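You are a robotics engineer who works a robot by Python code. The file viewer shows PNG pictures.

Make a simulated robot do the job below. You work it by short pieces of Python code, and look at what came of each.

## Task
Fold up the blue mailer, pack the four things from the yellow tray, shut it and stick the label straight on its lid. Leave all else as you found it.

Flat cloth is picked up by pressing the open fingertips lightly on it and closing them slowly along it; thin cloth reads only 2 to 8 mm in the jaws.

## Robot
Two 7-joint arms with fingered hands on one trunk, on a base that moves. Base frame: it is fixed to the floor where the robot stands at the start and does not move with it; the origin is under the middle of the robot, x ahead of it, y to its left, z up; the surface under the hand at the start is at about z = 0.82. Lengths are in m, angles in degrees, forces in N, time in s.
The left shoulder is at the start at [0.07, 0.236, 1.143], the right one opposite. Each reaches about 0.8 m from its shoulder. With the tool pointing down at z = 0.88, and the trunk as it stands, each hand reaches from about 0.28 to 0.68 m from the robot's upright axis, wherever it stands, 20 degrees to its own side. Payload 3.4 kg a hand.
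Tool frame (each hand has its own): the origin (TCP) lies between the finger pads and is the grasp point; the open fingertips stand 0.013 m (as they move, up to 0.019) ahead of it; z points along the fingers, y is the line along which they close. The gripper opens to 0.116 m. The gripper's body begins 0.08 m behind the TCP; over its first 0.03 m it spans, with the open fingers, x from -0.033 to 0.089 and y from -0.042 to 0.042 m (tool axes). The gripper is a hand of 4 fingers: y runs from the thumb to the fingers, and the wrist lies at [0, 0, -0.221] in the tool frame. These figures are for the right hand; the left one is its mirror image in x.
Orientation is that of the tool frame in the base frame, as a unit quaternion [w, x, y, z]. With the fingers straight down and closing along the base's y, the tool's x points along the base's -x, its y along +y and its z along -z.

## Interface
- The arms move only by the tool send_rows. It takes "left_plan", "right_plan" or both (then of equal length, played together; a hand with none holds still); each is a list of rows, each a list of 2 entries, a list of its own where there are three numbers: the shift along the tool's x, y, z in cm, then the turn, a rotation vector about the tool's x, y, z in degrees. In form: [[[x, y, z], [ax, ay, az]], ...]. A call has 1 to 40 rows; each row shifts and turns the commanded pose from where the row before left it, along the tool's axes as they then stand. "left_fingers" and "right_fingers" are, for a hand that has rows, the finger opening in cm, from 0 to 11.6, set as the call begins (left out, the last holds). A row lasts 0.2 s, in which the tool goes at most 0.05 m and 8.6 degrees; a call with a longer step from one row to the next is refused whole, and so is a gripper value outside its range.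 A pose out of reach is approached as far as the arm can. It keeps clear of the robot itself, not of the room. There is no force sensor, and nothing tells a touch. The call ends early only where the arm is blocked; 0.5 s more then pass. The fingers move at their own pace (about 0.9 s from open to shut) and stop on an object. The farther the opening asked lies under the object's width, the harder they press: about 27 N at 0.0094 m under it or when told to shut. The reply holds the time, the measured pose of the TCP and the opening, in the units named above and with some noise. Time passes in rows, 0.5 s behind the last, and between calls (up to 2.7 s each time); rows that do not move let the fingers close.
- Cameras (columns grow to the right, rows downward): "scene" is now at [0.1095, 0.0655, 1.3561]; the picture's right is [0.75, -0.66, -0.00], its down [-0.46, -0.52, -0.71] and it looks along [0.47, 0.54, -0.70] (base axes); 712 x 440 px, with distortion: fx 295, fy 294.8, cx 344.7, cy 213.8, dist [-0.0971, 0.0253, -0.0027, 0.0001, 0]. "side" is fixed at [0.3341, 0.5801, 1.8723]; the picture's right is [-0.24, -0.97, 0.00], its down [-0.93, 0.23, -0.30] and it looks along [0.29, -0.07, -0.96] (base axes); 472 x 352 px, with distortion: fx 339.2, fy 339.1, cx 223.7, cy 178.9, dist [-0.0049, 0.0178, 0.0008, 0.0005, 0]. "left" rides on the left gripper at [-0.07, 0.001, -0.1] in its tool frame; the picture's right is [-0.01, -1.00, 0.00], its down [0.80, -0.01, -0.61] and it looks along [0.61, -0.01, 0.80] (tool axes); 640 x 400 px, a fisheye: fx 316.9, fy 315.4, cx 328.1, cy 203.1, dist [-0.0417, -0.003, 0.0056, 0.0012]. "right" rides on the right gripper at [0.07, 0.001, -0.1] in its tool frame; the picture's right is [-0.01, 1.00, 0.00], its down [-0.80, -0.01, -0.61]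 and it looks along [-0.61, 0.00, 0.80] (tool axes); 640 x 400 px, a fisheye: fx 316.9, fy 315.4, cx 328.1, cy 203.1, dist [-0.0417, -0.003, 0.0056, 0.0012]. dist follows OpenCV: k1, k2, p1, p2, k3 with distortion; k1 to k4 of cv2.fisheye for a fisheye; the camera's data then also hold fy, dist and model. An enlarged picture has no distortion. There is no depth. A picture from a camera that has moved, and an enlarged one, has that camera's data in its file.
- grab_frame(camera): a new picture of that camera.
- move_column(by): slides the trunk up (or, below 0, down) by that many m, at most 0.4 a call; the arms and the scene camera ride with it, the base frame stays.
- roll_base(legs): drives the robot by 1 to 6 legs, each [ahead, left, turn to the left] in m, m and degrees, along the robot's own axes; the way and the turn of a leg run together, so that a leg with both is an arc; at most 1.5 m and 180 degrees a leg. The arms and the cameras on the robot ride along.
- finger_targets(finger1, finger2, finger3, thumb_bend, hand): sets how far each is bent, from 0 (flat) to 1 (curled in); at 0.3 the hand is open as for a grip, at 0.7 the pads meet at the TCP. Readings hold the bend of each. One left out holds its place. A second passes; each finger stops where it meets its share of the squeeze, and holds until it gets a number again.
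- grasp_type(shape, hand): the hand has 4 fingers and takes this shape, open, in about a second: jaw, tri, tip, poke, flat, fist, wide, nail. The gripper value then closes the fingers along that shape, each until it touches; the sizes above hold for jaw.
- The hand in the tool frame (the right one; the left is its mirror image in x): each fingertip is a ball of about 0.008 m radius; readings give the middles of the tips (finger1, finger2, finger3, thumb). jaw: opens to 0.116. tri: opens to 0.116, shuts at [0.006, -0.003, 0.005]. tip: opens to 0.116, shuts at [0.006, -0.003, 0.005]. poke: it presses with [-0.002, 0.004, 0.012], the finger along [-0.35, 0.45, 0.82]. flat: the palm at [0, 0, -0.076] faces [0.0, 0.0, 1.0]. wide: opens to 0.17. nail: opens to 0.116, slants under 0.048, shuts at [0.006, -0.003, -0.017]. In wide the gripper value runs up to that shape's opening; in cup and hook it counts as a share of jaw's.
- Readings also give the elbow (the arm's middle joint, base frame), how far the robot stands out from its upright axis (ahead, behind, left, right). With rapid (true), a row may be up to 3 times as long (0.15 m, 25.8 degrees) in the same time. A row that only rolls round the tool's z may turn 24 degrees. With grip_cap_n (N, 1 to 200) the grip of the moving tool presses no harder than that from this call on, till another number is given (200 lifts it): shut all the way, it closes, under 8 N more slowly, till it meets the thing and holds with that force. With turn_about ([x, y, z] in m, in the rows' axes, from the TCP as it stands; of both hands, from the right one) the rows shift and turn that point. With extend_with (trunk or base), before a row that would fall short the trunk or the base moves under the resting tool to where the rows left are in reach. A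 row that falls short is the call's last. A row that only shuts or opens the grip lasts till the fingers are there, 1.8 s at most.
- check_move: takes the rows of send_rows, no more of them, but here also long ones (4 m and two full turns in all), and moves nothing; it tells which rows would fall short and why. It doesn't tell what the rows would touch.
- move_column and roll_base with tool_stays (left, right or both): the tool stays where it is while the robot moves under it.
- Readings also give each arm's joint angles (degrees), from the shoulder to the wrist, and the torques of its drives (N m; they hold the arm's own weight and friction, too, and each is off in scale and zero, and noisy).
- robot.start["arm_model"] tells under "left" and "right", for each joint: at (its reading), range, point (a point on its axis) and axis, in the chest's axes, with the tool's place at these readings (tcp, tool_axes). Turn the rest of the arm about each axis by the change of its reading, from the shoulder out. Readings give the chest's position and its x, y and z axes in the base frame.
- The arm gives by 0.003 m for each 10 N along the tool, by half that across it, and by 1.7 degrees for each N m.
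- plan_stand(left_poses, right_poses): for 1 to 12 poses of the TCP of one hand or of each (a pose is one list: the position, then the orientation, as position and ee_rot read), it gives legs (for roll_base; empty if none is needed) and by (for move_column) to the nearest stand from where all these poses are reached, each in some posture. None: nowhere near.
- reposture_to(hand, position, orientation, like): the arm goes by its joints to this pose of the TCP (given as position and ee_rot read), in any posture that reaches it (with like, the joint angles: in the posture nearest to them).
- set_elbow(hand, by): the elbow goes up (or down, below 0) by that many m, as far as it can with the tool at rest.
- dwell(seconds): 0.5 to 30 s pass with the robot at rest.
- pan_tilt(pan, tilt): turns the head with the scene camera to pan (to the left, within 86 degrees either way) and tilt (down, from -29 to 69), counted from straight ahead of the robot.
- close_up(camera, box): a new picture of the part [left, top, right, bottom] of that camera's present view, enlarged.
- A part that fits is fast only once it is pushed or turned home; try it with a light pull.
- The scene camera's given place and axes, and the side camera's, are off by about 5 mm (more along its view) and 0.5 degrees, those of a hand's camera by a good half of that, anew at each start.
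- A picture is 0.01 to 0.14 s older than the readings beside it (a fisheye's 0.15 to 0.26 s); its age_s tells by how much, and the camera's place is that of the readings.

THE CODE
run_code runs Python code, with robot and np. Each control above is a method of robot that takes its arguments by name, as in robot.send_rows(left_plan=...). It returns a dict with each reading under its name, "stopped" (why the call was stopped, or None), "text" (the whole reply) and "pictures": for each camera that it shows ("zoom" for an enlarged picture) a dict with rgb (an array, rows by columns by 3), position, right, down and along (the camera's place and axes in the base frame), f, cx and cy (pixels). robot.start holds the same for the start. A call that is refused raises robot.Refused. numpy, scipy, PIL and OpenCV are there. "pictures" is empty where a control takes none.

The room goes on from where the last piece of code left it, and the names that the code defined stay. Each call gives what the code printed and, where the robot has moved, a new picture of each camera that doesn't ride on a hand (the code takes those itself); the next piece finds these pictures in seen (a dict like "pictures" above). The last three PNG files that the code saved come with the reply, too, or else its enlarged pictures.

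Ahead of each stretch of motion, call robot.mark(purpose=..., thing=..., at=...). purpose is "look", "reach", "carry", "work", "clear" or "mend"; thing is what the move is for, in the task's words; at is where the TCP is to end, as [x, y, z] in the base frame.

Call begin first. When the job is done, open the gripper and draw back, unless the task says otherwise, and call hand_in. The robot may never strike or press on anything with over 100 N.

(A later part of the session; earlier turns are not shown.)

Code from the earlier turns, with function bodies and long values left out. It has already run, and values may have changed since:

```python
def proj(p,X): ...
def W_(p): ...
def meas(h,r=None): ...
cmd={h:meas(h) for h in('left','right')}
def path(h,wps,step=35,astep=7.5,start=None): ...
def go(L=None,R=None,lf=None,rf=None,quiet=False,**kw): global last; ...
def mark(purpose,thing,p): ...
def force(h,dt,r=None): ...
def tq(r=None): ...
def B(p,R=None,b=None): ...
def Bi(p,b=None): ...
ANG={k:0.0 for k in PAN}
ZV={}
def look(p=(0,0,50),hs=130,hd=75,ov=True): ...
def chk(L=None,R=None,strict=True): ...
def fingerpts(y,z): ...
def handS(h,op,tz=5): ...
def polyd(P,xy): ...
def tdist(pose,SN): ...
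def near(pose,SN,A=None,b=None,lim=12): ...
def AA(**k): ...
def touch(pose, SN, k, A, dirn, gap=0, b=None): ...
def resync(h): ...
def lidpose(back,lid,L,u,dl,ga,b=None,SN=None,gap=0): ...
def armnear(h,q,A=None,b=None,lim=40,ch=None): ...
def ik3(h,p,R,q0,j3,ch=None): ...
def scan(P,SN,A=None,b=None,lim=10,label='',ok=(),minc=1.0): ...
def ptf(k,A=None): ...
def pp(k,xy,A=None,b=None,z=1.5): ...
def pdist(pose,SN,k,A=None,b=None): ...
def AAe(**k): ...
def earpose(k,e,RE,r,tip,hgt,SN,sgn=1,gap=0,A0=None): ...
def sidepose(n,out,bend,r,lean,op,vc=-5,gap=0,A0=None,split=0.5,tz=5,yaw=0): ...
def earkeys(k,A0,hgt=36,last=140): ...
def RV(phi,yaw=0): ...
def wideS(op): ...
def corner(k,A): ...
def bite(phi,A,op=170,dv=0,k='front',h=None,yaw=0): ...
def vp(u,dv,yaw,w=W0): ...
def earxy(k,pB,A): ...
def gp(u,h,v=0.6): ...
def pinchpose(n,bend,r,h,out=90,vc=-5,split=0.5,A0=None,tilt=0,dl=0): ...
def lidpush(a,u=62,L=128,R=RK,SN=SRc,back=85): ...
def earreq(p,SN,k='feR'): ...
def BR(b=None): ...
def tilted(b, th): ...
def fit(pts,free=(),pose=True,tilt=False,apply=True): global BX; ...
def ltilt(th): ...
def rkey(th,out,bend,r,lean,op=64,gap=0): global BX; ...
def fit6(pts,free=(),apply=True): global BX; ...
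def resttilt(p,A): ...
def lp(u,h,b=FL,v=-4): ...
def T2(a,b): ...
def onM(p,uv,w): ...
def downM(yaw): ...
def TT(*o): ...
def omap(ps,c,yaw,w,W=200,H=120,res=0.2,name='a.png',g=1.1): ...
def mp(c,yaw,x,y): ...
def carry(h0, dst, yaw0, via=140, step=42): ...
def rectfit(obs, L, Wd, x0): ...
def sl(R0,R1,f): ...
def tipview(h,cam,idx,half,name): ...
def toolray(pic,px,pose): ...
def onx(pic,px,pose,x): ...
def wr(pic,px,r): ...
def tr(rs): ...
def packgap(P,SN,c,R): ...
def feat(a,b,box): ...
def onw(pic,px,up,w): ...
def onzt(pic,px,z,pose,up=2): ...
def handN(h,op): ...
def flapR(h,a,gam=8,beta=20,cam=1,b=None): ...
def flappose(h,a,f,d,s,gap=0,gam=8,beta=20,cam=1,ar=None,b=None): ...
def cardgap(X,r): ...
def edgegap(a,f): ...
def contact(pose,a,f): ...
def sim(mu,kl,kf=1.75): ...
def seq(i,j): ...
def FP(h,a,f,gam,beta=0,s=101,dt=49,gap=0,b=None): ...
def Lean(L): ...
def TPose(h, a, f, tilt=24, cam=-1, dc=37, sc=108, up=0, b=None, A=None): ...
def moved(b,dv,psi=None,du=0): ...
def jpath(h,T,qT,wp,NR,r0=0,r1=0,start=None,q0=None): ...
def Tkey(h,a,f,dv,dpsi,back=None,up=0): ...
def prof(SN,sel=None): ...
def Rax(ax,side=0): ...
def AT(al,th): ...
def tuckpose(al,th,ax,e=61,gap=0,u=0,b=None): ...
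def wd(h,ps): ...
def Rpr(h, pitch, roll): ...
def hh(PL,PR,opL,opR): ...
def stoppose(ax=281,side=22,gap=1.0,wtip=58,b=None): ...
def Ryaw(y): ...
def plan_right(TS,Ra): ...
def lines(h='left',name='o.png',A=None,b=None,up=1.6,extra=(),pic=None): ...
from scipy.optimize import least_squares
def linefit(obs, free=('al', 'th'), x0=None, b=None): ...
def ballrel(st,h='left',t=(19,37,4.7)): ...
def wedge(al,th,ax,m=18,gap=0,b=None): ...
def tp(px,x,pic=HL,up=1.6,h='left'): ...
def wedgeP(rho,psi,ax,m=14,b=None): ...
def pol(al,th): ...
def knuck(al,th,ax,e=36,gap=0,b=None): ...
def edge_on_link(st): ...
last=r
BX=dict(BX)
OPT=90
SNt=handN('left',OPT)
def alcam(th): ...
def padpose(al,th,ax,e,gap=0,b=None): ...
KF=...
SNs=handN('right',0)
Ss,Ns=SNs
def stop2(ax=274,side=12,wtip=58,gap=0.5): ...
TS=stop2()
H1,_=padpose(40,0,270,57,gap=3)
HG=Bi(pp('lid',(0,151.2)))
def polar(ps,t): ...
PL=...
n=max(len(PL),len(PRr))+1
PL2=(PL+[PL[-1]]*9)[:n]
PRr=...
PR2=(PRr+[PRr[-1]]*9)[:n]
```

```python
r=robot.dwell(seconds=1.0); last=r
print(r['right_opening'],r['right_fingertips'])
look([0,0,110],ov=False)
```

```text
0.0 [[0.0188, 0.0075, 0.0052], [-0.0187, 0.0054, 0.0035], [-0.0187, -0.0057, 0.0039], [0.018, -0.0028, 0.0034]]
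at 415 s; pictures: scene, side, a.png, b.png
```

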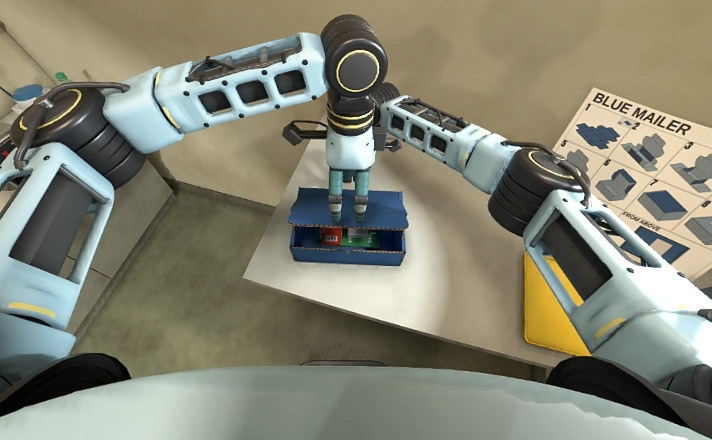

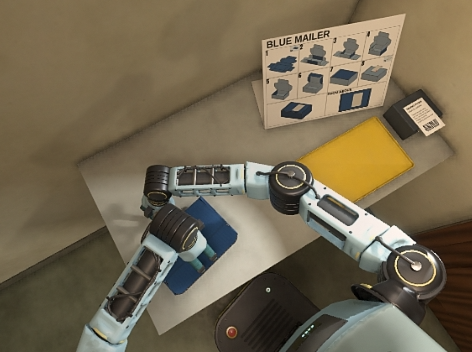

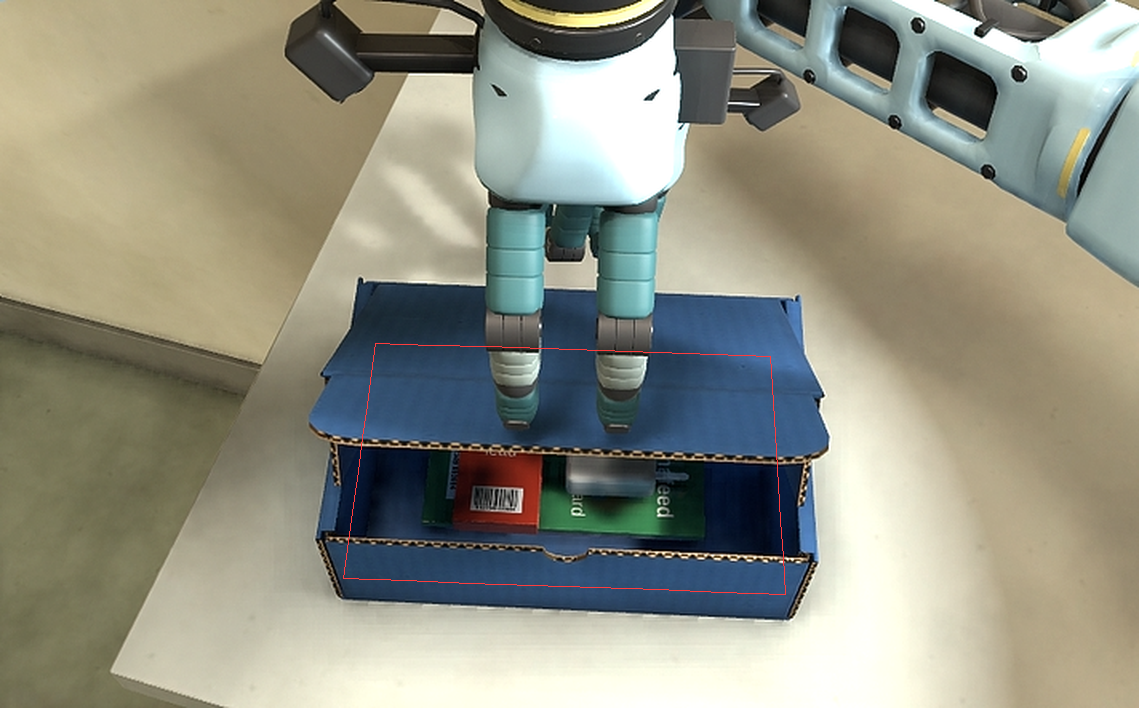

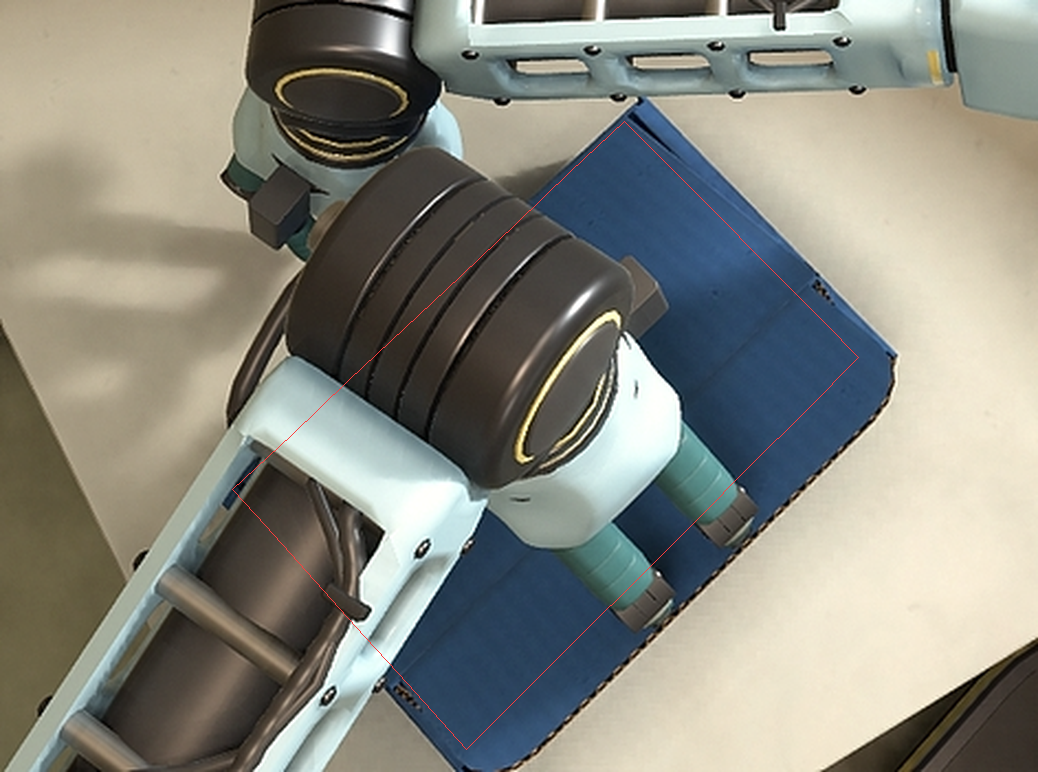

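```python
pts=[('scene','lid',(-106.7,300),(321,375)),('scene','lid',(106.7,300),(824,397)),
('scene','outL',(-193,77),(360,279)),('scene','outR',(193,77),(799,297)),('scene','outL',(-193,-77),(316,541)),('scene','outR',(193,-77),(818,562)),
('scene','outL',(-118,-77),(339,597)),('scene','outR',(118,-77),(792,618)),
('scene','lid',(-106.7,151.2),(379,283)),('scene','lid',(106.7,151.2),(781,299)),('scene','tuck',(0,368.7),(569,451)),
('side','lid',(106.7,300),(818,276)),('side','outR',(193,-77),(897,356)),('side','lid',(106.7,151.2),(625,117)),('side','lid',(-106.7,300),(386,689))]
fit(pts,('lid','back','tuck'),True)
BX=dict(BX); BX['c']=BX['c']+np.array([-1.5,0,0])
print(BX,180-ANG['back']-ANG['lid'])
HL=lines()
print(near(meas('right'),SNs,lim=30), near(meas('left'),SNt,lim=30))
```

```text
c [-94.8  14.5   0. ] psi -3.2 th 0.0 {'lid': 50.2, 'back': 91.5, 'tuck': 1.0} res [1.8 1.  1.9 1.3 2.6 1.6 2.5 1.9 2.7 2.7 0.7 1.2 2.6 0.9 1.4]
{'psi': np.float64(-3.165084905427915), 'th': 0, 'c': array([-96.256 ,  14.5161,   0.    ])} 38.29561662641969
{'back': (12.6, 'f2.8'), 'lid': (12.3, 'f2.8')} {'tuck': (10.6, 'f2.nail')}
at 415 s; pictures: o.png
```

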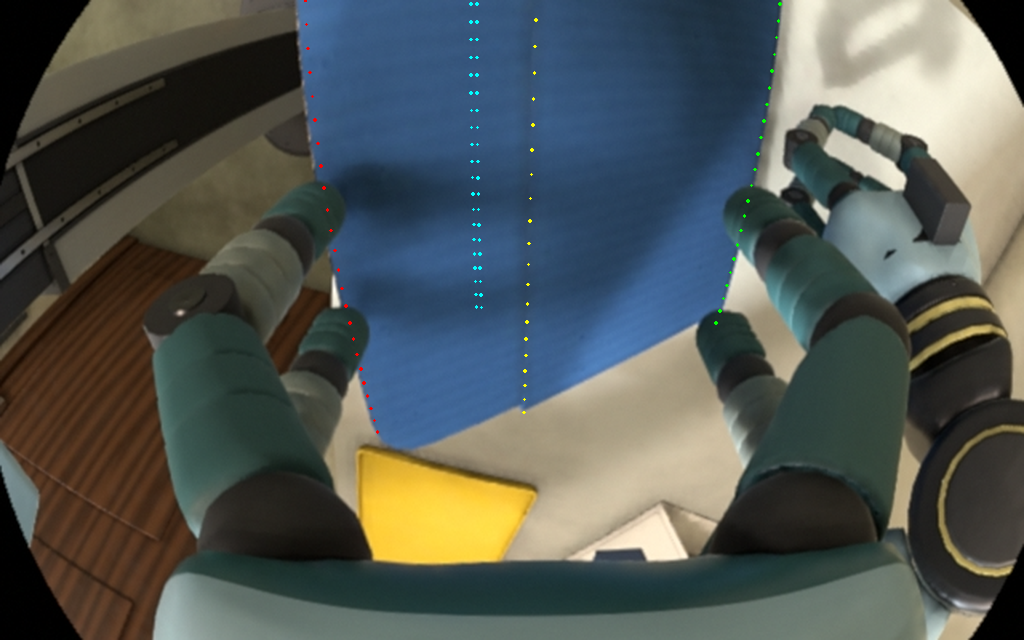

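```python
pr,Rr=cmd['right']; pr2=pr+BR()@np.array([0,-11.,0])
P=[padpose(38.3,1,270,58,gap=5)[0],padpose(36,3,272,57)[0]]+[padpose(*k)[0] for k in [(29,3,274,57),(20,4,277,57),(11,4,280,57),(4,4,281,57),(0.6,7,282,57),(0.8,20,286,56),(1.3,35,292,54.5),(2.2,52,298,53)]]
print([np.round(Bi(x[0]))[1:].tolist() for x in [cmd['left']]+P])
PRr=[(pr+(pr2-pr)*f,Rr) for f in [0,0,0.3,0.6,0.85]+[1]*6]
print(hh(P,PRr,OPT,0)); chk(L=P,R=PRr[:len(P)])
t0=tq()
mark("work","tuck of the mailer's lid",P[-1][0])
go(L=P+[P[-1]],R=PRr)
t1=tq()
for h in ('left','right'): print(h, force(h,t1[h]-t0[h]))
print(last['left_fingertips'],last['right_fingertips'])
ANG.update(lid=180-ANG['back']-2.2,tuck=52)
look([0,-20,70]); HL=lines()
```

```text
[[-40.0, 232.0], [-26.0, 222.0], [-35.0, 212.0], [-50.0, 193.0], [-65.0, 166.0], [-76.0, 138.0], [-80.0, 114.0], [-82.0, 99.0], [-82.0, 90.0], [-78.0, 83.0], [-72.0, 77.0]]
[30, 42, 59, 76, 86, 84, 85, 85, 82, 77]
10 rows: every row is in reach
  >> left joints allow a turn about the tool's z of: [130.0, -310.0]
  >> right joints allow a turn about the tool's z of: [320.0, -20.0]
left at [-101.2  -59.    77.6] err [-1.  -1.8  0.4] ang 0.6 open 90.4 q [75.8, 16.4, -107.7, 117.5, 40.5, -85.0, -73.0] tq [8.99, -0.77, 4.48, 0.53, -0.77, -0.07, -0.09]
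right at [-95.4 128.8  65.4] err [-2.7 -2.7  2.3] ang 0.7 open 0.0 q [69.3, 10.4, -81.9, 56.3, 78.2, -71.5, -145.5] tq [13.85, -1.78, 4.49, 0.5, 0.27, 0.26, -0.03]
left [-1.  -3.7  5.6]
right [-0.  -0.3 -0.4]
[[-0.0194, 0.0531, 0.0032], [0.019, 0.0527, 0.0051], [0.0193, -0.053, 0.0033], [-0.0188, -0.0528, 0.005]] [[0.0188, 0.0075, 0.0052], [-0.0187, 0.0054, 0.0035], [-0.0189, -0.0053, 0.0027], [0.0181, -0.0029, 0.0027]]
at 417 s; pictures: scene, side, a.png, b.png, o.png
```

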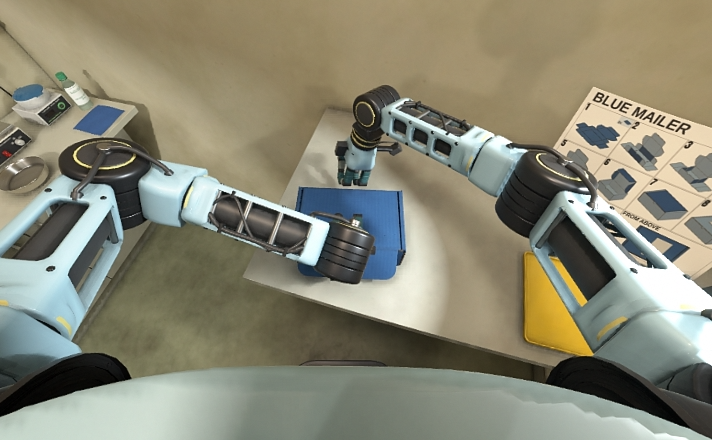

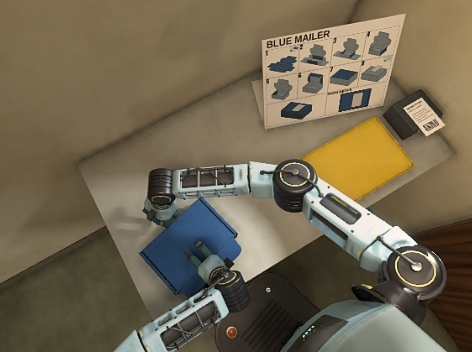

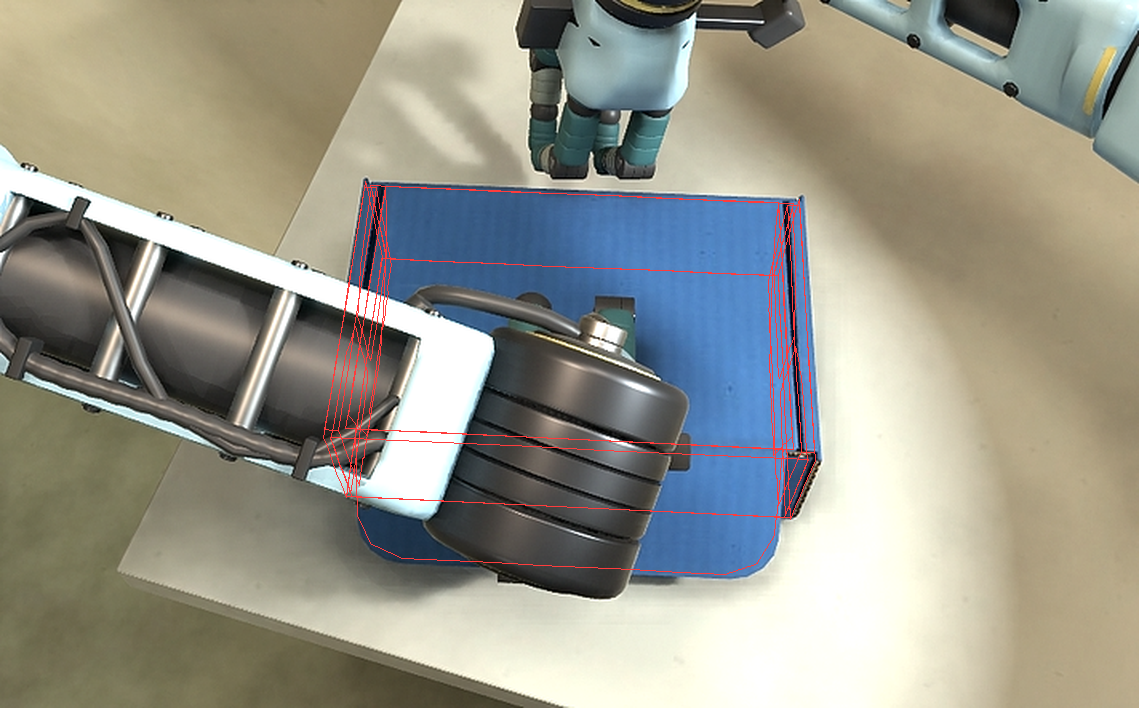

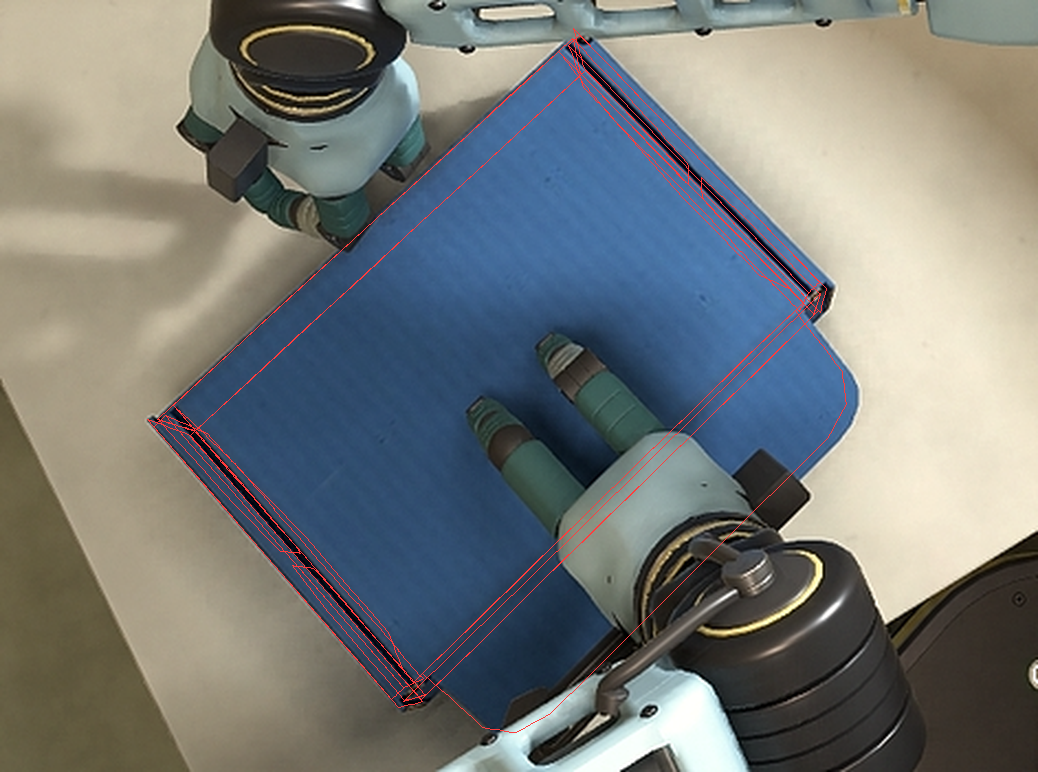

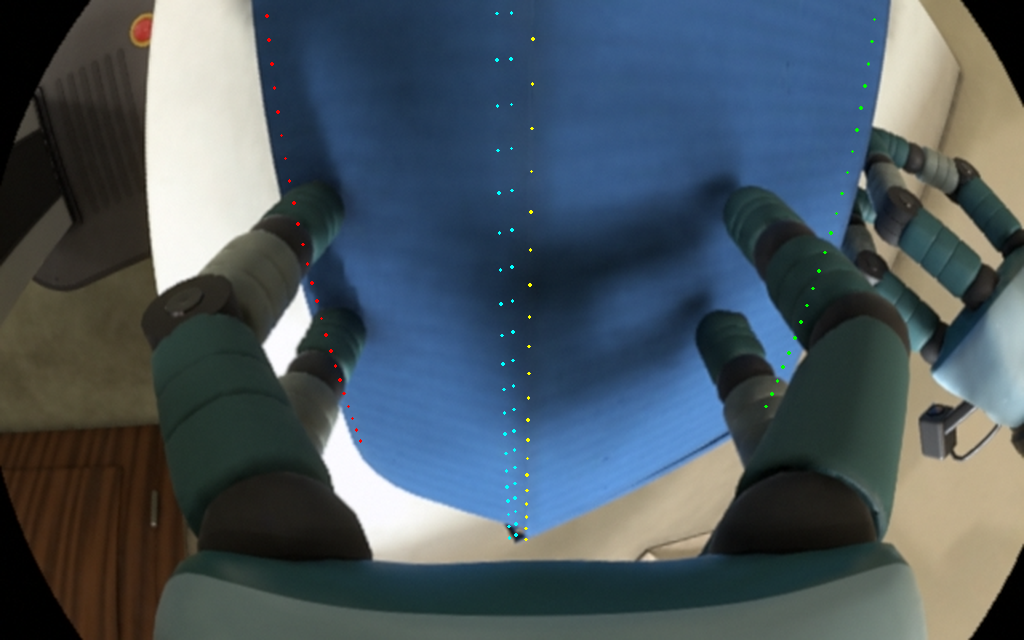

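```python
P=[padpose(*k,gap=-1.5)[0] for k in [(3.5,62,302,52.5),(6,71,305,52),(10,80,307,51),(16,86,306,50),(22,91,303,49),(28,95,300,48),(33,100,298,47)]]
print(hh(P,[cmd['right']]*9,OPT,0)); chk(L=P)
go(L=P+[P[-1]])
t1=tq()
for h in ('left','right'): print(h, force(h,t1[h]-t0[h]))
print(last['left_fingertips'],last['right_fingertips'])
ANG.update(lid=180-ANG['back']-33,tuck=100)
look([0,-20,90]); HL=lines()
```

```text
[73, 71, 70, 68, 59, 50, 41]
7 rows: every row is in reach
  >> left joints allow a turn about the tool's z of: [110.0, -300.0]
left at [-99.3 -17.3 147.3] err [-1.3  0.3  0.7] ang 0.3 open 90.4 q [82.5, 18.4, -99.2, 116.8, 50.2, -87.2, -80.6] tq [11.13, -1.62, 6.61, 1.23, -0.45, -0.08, -0.08]
right at [-93.9 130.1  64.8] err [-1.2 -1.4  1.7] ang 0.3 open 0.0 q [69.5, 10.3, -81.8, 56.1, 78.4, -71.9, -145.9] tq [11.87, -2.38, 3.6, 0.8, 0.48, -0.17, 0.01]
left [-0.4 -0.6 -0.2]
right [0.1 1.8 1.9]
[[-0.0194, 0.0526, 0.0053], [0.019, 0.0527, 0.0051], [0.0193, -0.053, 0.0033], [-0.0188, -0.0528, 0.005]] [[0.0188, 0.0075, 0.0052], [-0.0187, 0.0054, 0.0035], [-0.0189, -0.0053, 0.0027], [0.0181, -0.0029, 0.0027]]
at 419 s; pictures: scene, side, a.png, b.png, o.png
```

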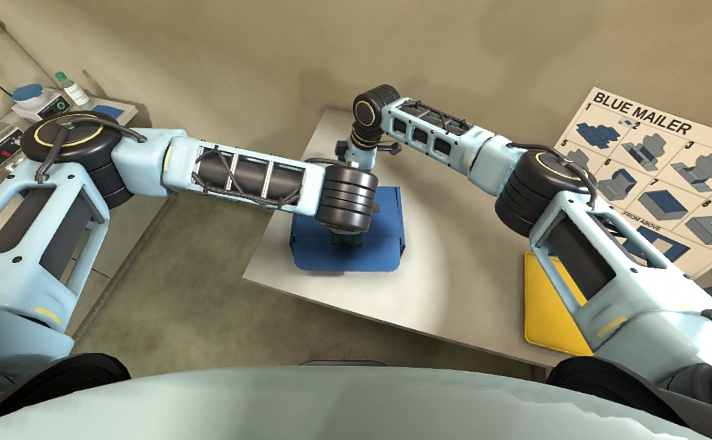

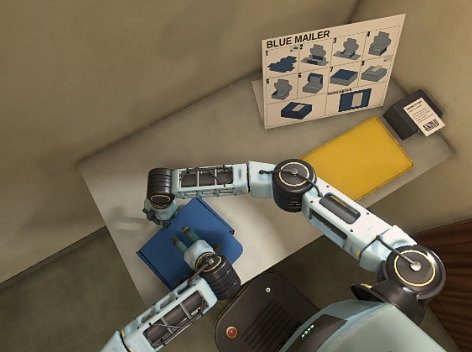

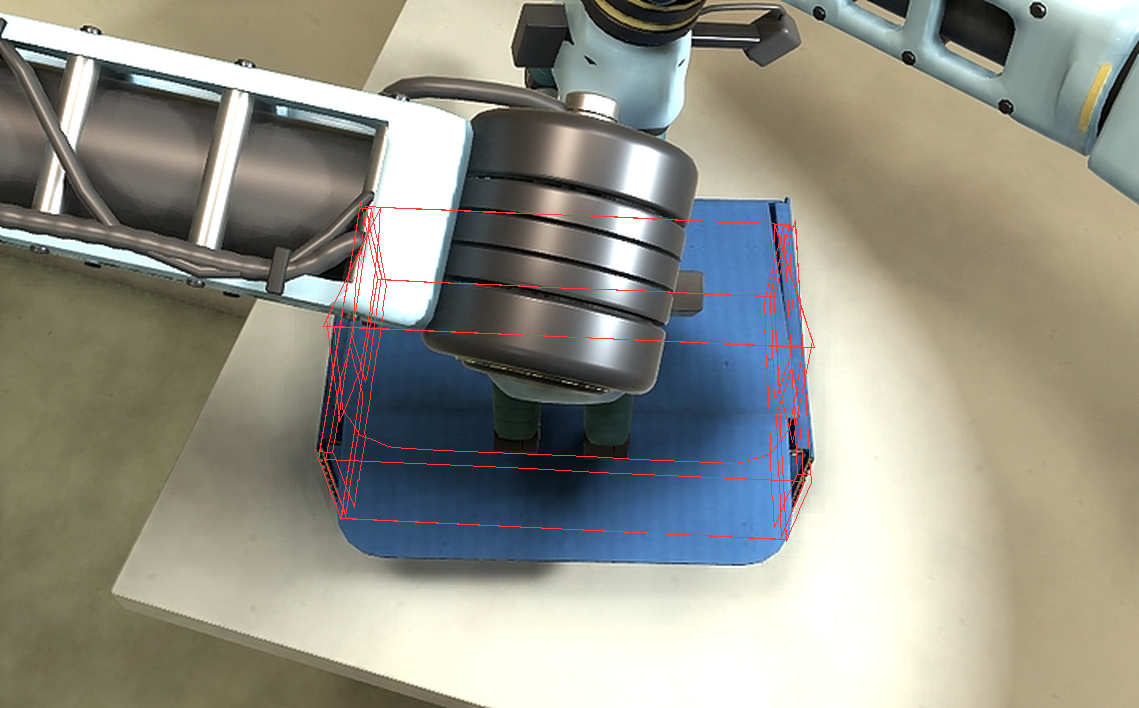

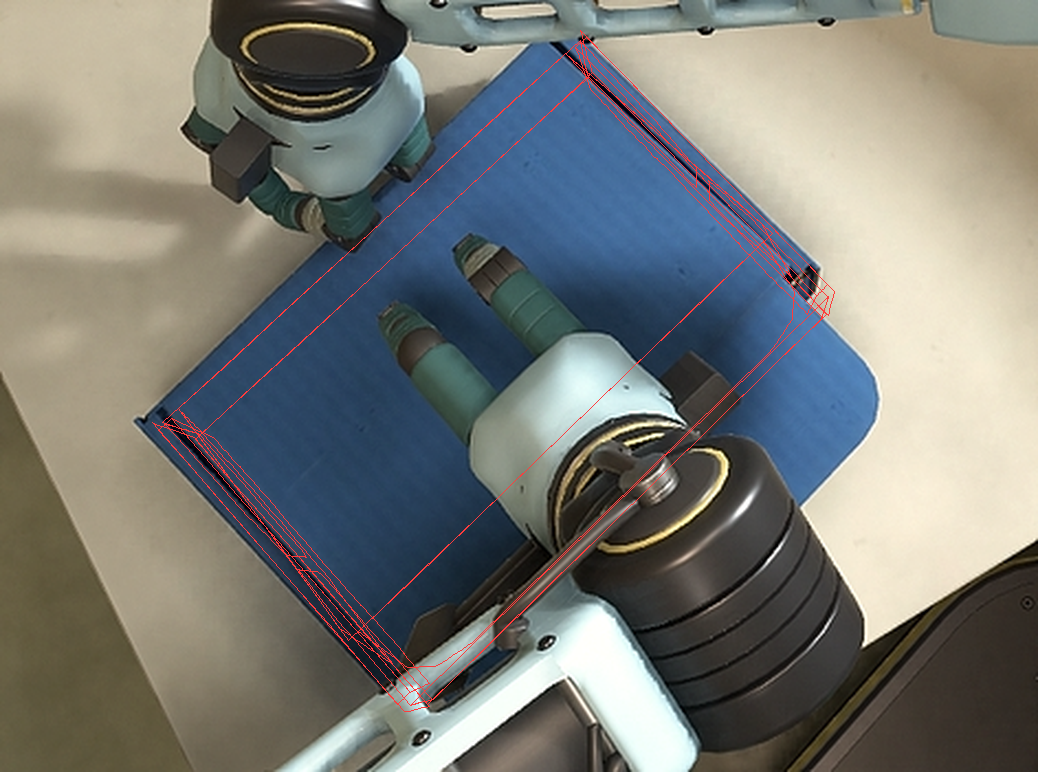

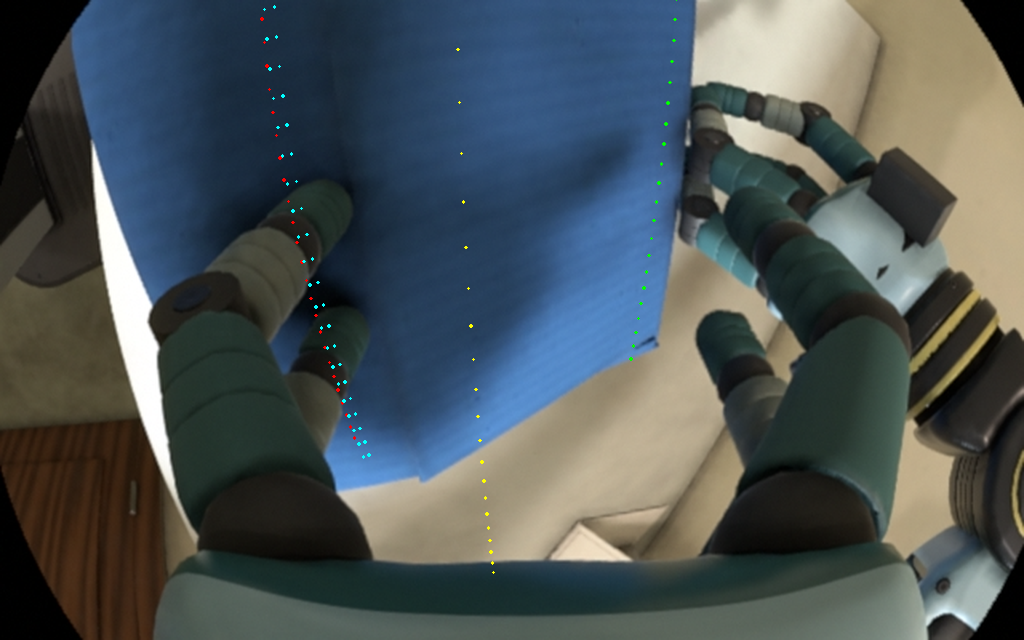

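```python
pts=[('scene','lid',(106.7,300),(799,418)),('scene','lid',(-106.7,300),(335,408)),
('scene','outR',(193,77),(789,199)),('scene','outL',(-193,-77),(317,448)),('scene','outR',(193,-77),(814,458)),
('scene','outR',(118,-77),(795,506)),('scene','lid',(106.7,151.2),(769,203)),('scene','tuck',(0,368.7),(563,561)),
('side','lid',(106.7,300),(793,270)),('side','outR',(193,-77),(819,266)),('side','outL',(-193,77),(135,420)),('side','lid',(-106.7,151.2),(163,408))]
ANG.update(lid=78,tuck=25)
fit(pts,('lid','back','tuck'),True)
BX=dict(BX); BX['c']=BX['c']+np.array([-1.5,0,0])
print(BX,180-ANG['back']-ANG['lid'])
look([0,-20,90]); HL=lines()
print(near(meas('right'),SNs,lim=30), near(meas('left'),SNt,lim=30))
st={'al':180-ANG['back']-ANG['lid'],'th':ANG['tuck']}; ballrel(st,t=(19,53,4.5))
```

```text
c [-97.1  24.    0. ] psi -1.4 th 0.0 {'lid': 74.3, 'back': 92.8, 'tuck': 20.4} res [0.1 0.9 1.5 2.6 1.1 7.7 2.6 0.8 1.8 2.3 0.8 1. ]
{'psi': np.float64(-1.4208989184253378), 'th': 0, 'c': array([-98.5963,  23.969 ,   0.    ])} 12.872578727121137
{'back': (-1.8, 'f1.8'), 'lid': (-2.0, 'f1.8')} {'lid': (6.2, 'f1.16'), 'tuck': (-1.5, 'f1.nail')}
ball e 12.4 height 8.6 ball [ 17.8 -86.4 118.2] tip [  -0.  -141.1  102.3] crease [  0.  -73.  111.2]
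at 419 s; pictures: a.png, b.png, o.png
```

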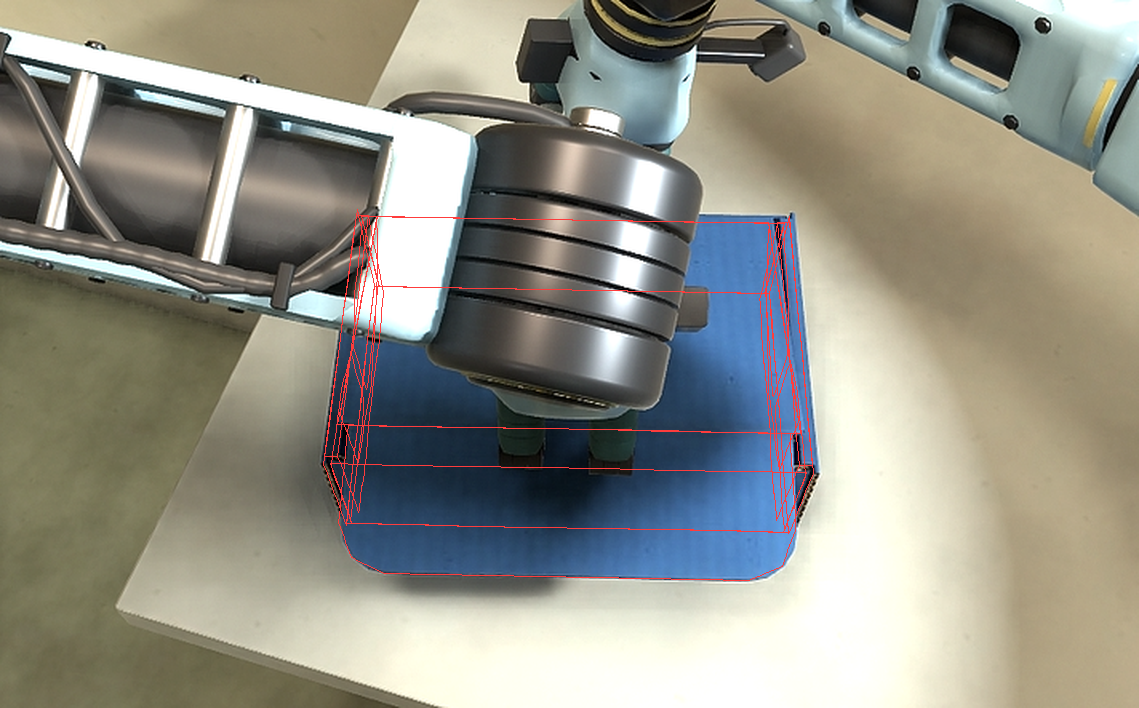

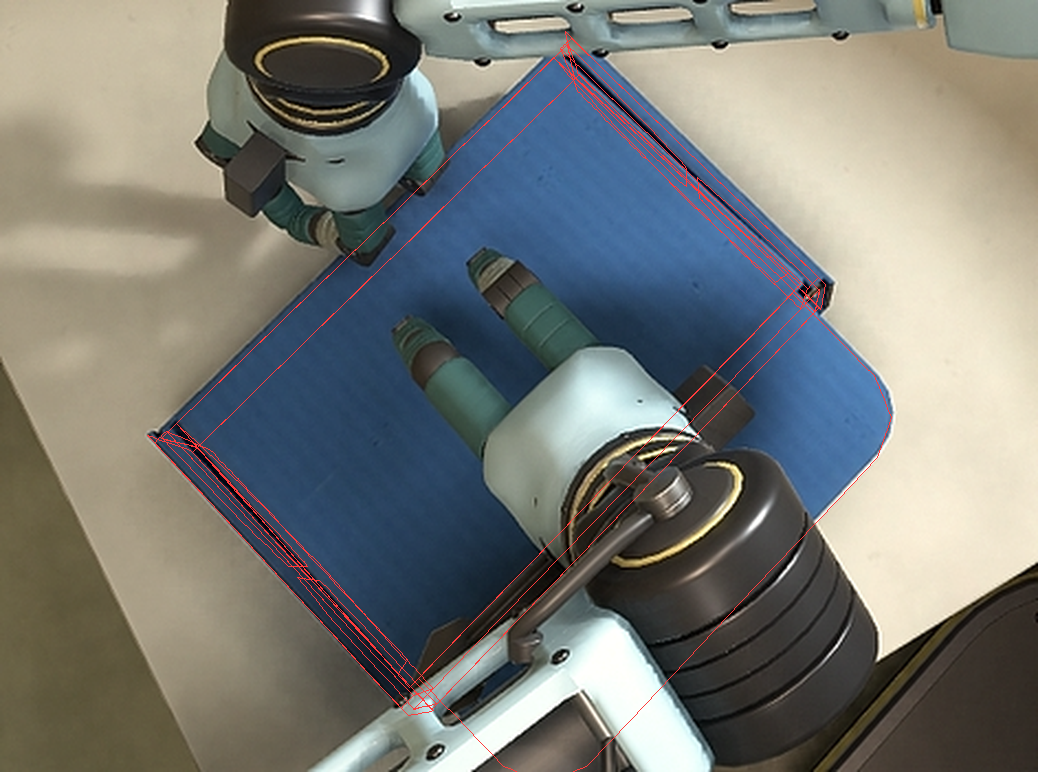

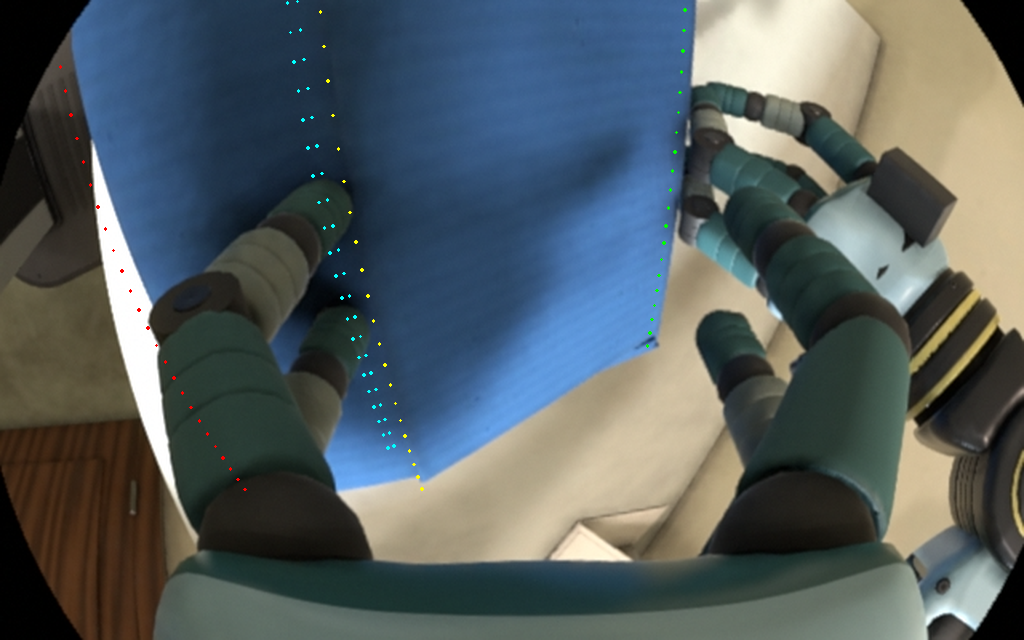

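```python
st=linefit([(HL,1.6,'tuck',368.7,0,(85,110)),(HL,1.6,'lid',300,0,(340,130)),(HL,1.6,'lid',300,0,(422,480)),(HL,1.6,'lid',151.2,0,(690,100)),(ZV['scene'],1.6,'lid',300,0,(803,433)),(ZV['scene'],1.6,'tuck',368.7,0,(567,576))],free=('al','th','dv'))
Wc=Bi(pp('front',(0,-150.7),None,None,0))
print([(t,round(float(alcam(t)),1)) for t in (30,45,60,70,80,85,90,95,100)])
ANG['back']=92.0
bb=BX; 
P=[padpose(*k[:4],gap=k[4])[0] for k in [(14,24,294,33,0),(15,24,290,56,0),(8,27,290,57,-1),(1.2,33,292,56,-2),(1.6,50,297,55,-3.5),(2.8,64,302,54,-4),(4.6,75,306,53,-4),(7,82,308,52,-4)]]
for x in [cmd['left']]+P: print(np.round(Bi(x[0]),1)[1:],round(min((x[0]+SNt[0][:,:3]@x[1].T)[:,2]-SNt[0][:,3])),end='; ')
print(near(P[-1],SNt,AT(7,82),lim=20),near(P[-2],SNt,AT(4.6,75),lim=20),near(P[-3],SNt,AT(2.8,64),lim=20),near(P[-4],SNt,AT(1.6,50),lim=20))
chk(L=P)
```

```text
{'al': 9.6, 'th': 14.6, 'dv': 4.3} res [ 0.2  1.5  0.6 -3.4 -1.9  0.5]
[(30, 0.9), (45, 1.3), (60, 2.1), (70, 3.1), (80, 5.3), (85, 7.7), (90, 11.6), (95, 17.7), (100, 25.3)]
[-41.5 146.6] 105; [-59.  144.4] 106; [-79.3 140.6] 106; [-83.2 111.6] 76; [-80.2  81.8] 45; [-71.5  72. ] 31; [-63.9  71.4] 26; [-58.1  75.4] 27; [-54.5  82.3] 33; {'front': (7.3, 'f1.16'), 'lid': (14.4, 'f3.16'), 'tuck': (-4.0, 'f1.16')} {'front': (12.1, 'f2.16'), 'lid': (9.4, 'f3.16'), 'tuck': (-4.0, 'f2.16')} {'lid': (4.7, 'f3.16'), 'tuck': (-4.0, 'f1.16')} {'lid': (2.8, 'f3.16'), 'tuck': (-3.5, 'f1.16')}
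8 rows: every row is in reach
at 419 s; pictures: scene, side
```

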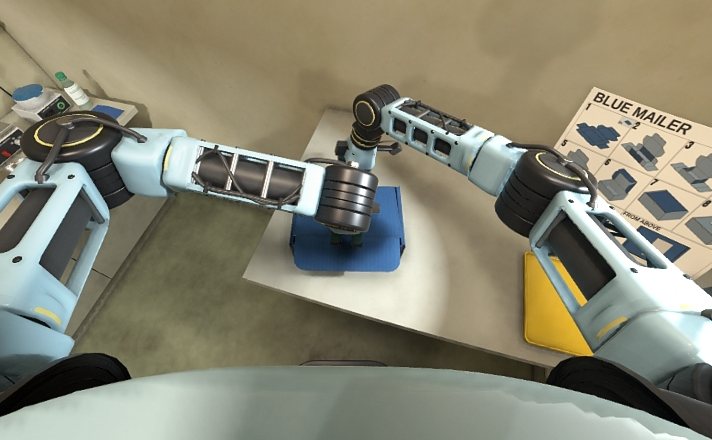

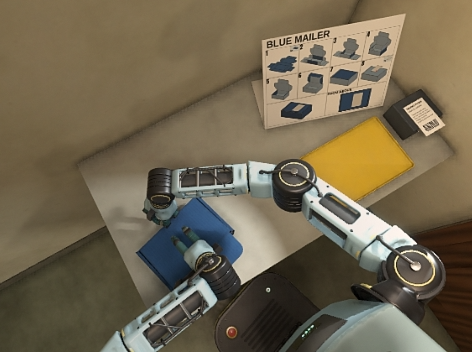

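```python
def jfit(pts,lns,free=('u','v','psi','back','al','th'),apply=True):
    st={'u':BX['c'][0],'v':BX['c'][1],'psi':BX['psi'],'back':ANG['back'],'al':180-ANG['back']-ANG['lid'],'th':ANG['tuck'],'w':0.}
    def mk(s):
        return AA(back=s['back'],lid=180-s['back']-s['al'],tuck=s['th']),{'c':np.array([s['u'],s['v'],s['w']]),'psi':s['psi'],'th':0}
    def res(x):
        s=dict(st); s.update(zip(free,x)); A,bb=mk(s); out=[]
        for pic,up,k,xy,z,px in pts:
            X=W_(pp(k,xy,A,bb,z)); sc_=np.linalg.norm(X-np.array(pic['position']))*1000/(pic['f']*up)
            out+=list((np.array(proj(pic,X))*up+up/2-0.5-np.array(px))*sc_)
        for pic,up,k,y,z,px in lns:
            a_,c_=pp(k,(-110,y),A,bb,z),pp(k,(110,y),A,bb,z)
            Xs=[W_(a_+(c_-a_)*t) for t in np.linspace(0,1,23)]
            Q=np.array([np.array(proj(pic,X))*up+up/2-0.5 for X in Xs])
            i=int(np.argmin(np.linalg.norm((Q[1:]+Q[:-1])/2-np.array(px),axis=1)))
            t=Q[i+1]-Q[i]; t/=np.linalg.norm(t); d=np.array(px)-Q[i]
            out.append((t[0]*d[1]-t[1]*d[0])*np.linalg.norm(Xs[i]-np.array(pic['position']))*1000/(pic['f']*up))
        return np.array(out)
    r=least_squares(res,[st[k] for k in free],method='lm')
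    st.update(zip(free,r.x)); print({k:round(float(v),1) for k,v in st.items()},'res mm',np.round(r.fun,1))
    if apply:
        global BXn
        A,bb=mk(st); BX.update(bb); ANG.update(back=st['back'],lid=A['lid'],tuck=st['th'])
    return st
sc,sd=ZV['scene'],ZV['side']
ANG.update(back=92,lid=77,tuck=18)
pts=[(sc,1.6,'outR',(193,77),0,(793,213)),(sc,1.6,'outL',(-193,-77),0,(322,463)),(sc,1.6,'outR',(193,-77),0,(818,473)),(sc,1.6,'lid',(106.7,300),0,(803,433)),(sc,1.6,'lid',(106.7,151.2),0,(775,217)),
(sd,2.2,'outL',(-193,77),0,(148,434)),(sd,2.2,'outR',(193,-77),0,(833,281)),(sd,2.2,'lid',(106.7,300),0,(806,285)),(sd,2.2,'lid',(-106.7,151.2),0,(177,423)),
(HL,1.6,'lid',(106.7,300),0,(423,481)),(HL,1.6,'outR',(193,77),0,(659,345))]
lns=[(sc,1.6,'tuck',368.7,0,(567,576)),(sd,2.2,'tuck',368.7,0,(850,492)),(HL,1.6,'tuck',368.7,0,(85,110)),(HL,1.6,'lid',300,0,(340,130)),(HL,1.6,'back',151.2,0,(690,100))]
st=jfit(pts,lns,apply=False)
st=jfit(pts,lns,free=('u','v','psi','back','al','th','w'),apply=False)
```

```text
{'u': -97.5, 'v': 25.1, 'psi': -1.3, 'back': 92.4, 'al': 11.1, 'th': 19.9, 'w': 0.0} res mm [ 0.2  0.8  0.8 -0.3  0.4 -1.2 -0.5  0.4 -2.3  0.5 -1.1  0.5 -2.3 -1.6
 -2.4 -1.5 -1.1 -1.9 -0.9  0.5 -4.   3.2 -1.3  2.4 -1.2 -1.  -3.5]
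{'u': -97.7, 'v': 24.5, 'psi': -1.3, 'back': 92.1, 'al': 10.8, 'th': 20.6, 'w': 1.6} res mm [ 0.3  0.3  0.3 -0.5  0.6 -1.3 -0.5  0.3 -2.2 -0.3 -1.3  0.9 -1.9 -1.3
 -2.2 -1.2 -1.4 -1.8 -1.   1.2 -3.4  4.1 -1.6  2.2 -1.3 -1.3 -2.5]
at 419 s; pictures: none, as the robot has not moved
```

```python
st=jfit(pts,lns,apply=True)
P=[padpose(*k[:4],gap=k[4])[0] for k in [(13,20,294,33,0),(14,20,290,56,0),(8,24,290,57,-1),(1.2,31,293,56,-2),(1.6,48,299,55,-3.5),(2.8,63,304,54,-4),(4.6,75,307,53,-4),(7,83,308,52,-4)]]
chk(L=P)
mark("work","tuck of the mailer's lid",P[-1][0])
go(L=P+[P[-1]])
t1=tq()
for h in ('left','right'): print(h, force(h,t1[h]-t0[h]))
print(last['left_fingertips'],last['right_fingertips'])
ANG.update(lid=180-ANG['back']-7,tuck=83)
look([0,-20,70]); HL=lines()
```

```text
{'u': -97.5, 'v': 25.1, 'psi': -1.3, 'back': 92.4, 'al': 11.1, 'th': 19.9, 'w': 0.0} res mm [ 0.2  0.8  0.8 -0.3  0.4 -1.2 -0.5  0.4 -2.3  0.5 -1.1  0.5 -2.3 -1.6
 -2.4 -1.5 -1.1 -1.9 -0.9  0.5 -4.   3.2 -1.3  2.4 -1.2 -1.  -3.5]
8 rows: every row is in reach
  >> left joints allow a turn about the tool's z of: [140.0, -300.0]
left at [-98.  -38.   83.4] err [ 0.6 -9.   1.5] ang 2.2 open 92.6 q [75.7, 14.4, -110.0, 116.0, 32.0, -87.4, -68.9] tq [13.63, 1.95, 6.48, -4.73, -3.37, -0.93, -0.03]
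right at [-94.7 130.7  68.4] err [-2.  -0.8  5.3] ang 0.6 open 0.0 q [69.6, 9.7, -81.5, 54.6, 78.7, -72.1, -147.0] tq [7.49, -4.62, 1.71, 1.92, 1.78, -1.63, 0.14]
left [ -2.  -18.9   4.7]
right [ 0.7 10.6  4.6]
[[-0.0189, 0.0596, 0.0041], [0.0188, 0.0603, 0.0032], [0.0193, -0.053, 0.0033], [-0.0188, -0.0528, 0.005]] [[0.0197, 0.0065, 0.0048], [-0.0187, 0.0054, 0.0035], [-0.0192, -0.0042, 0.0037], [0.0184, -0.003, 0.0037]]
at 422 s; pictures: scene, side, a.png, b.png, o.png
```

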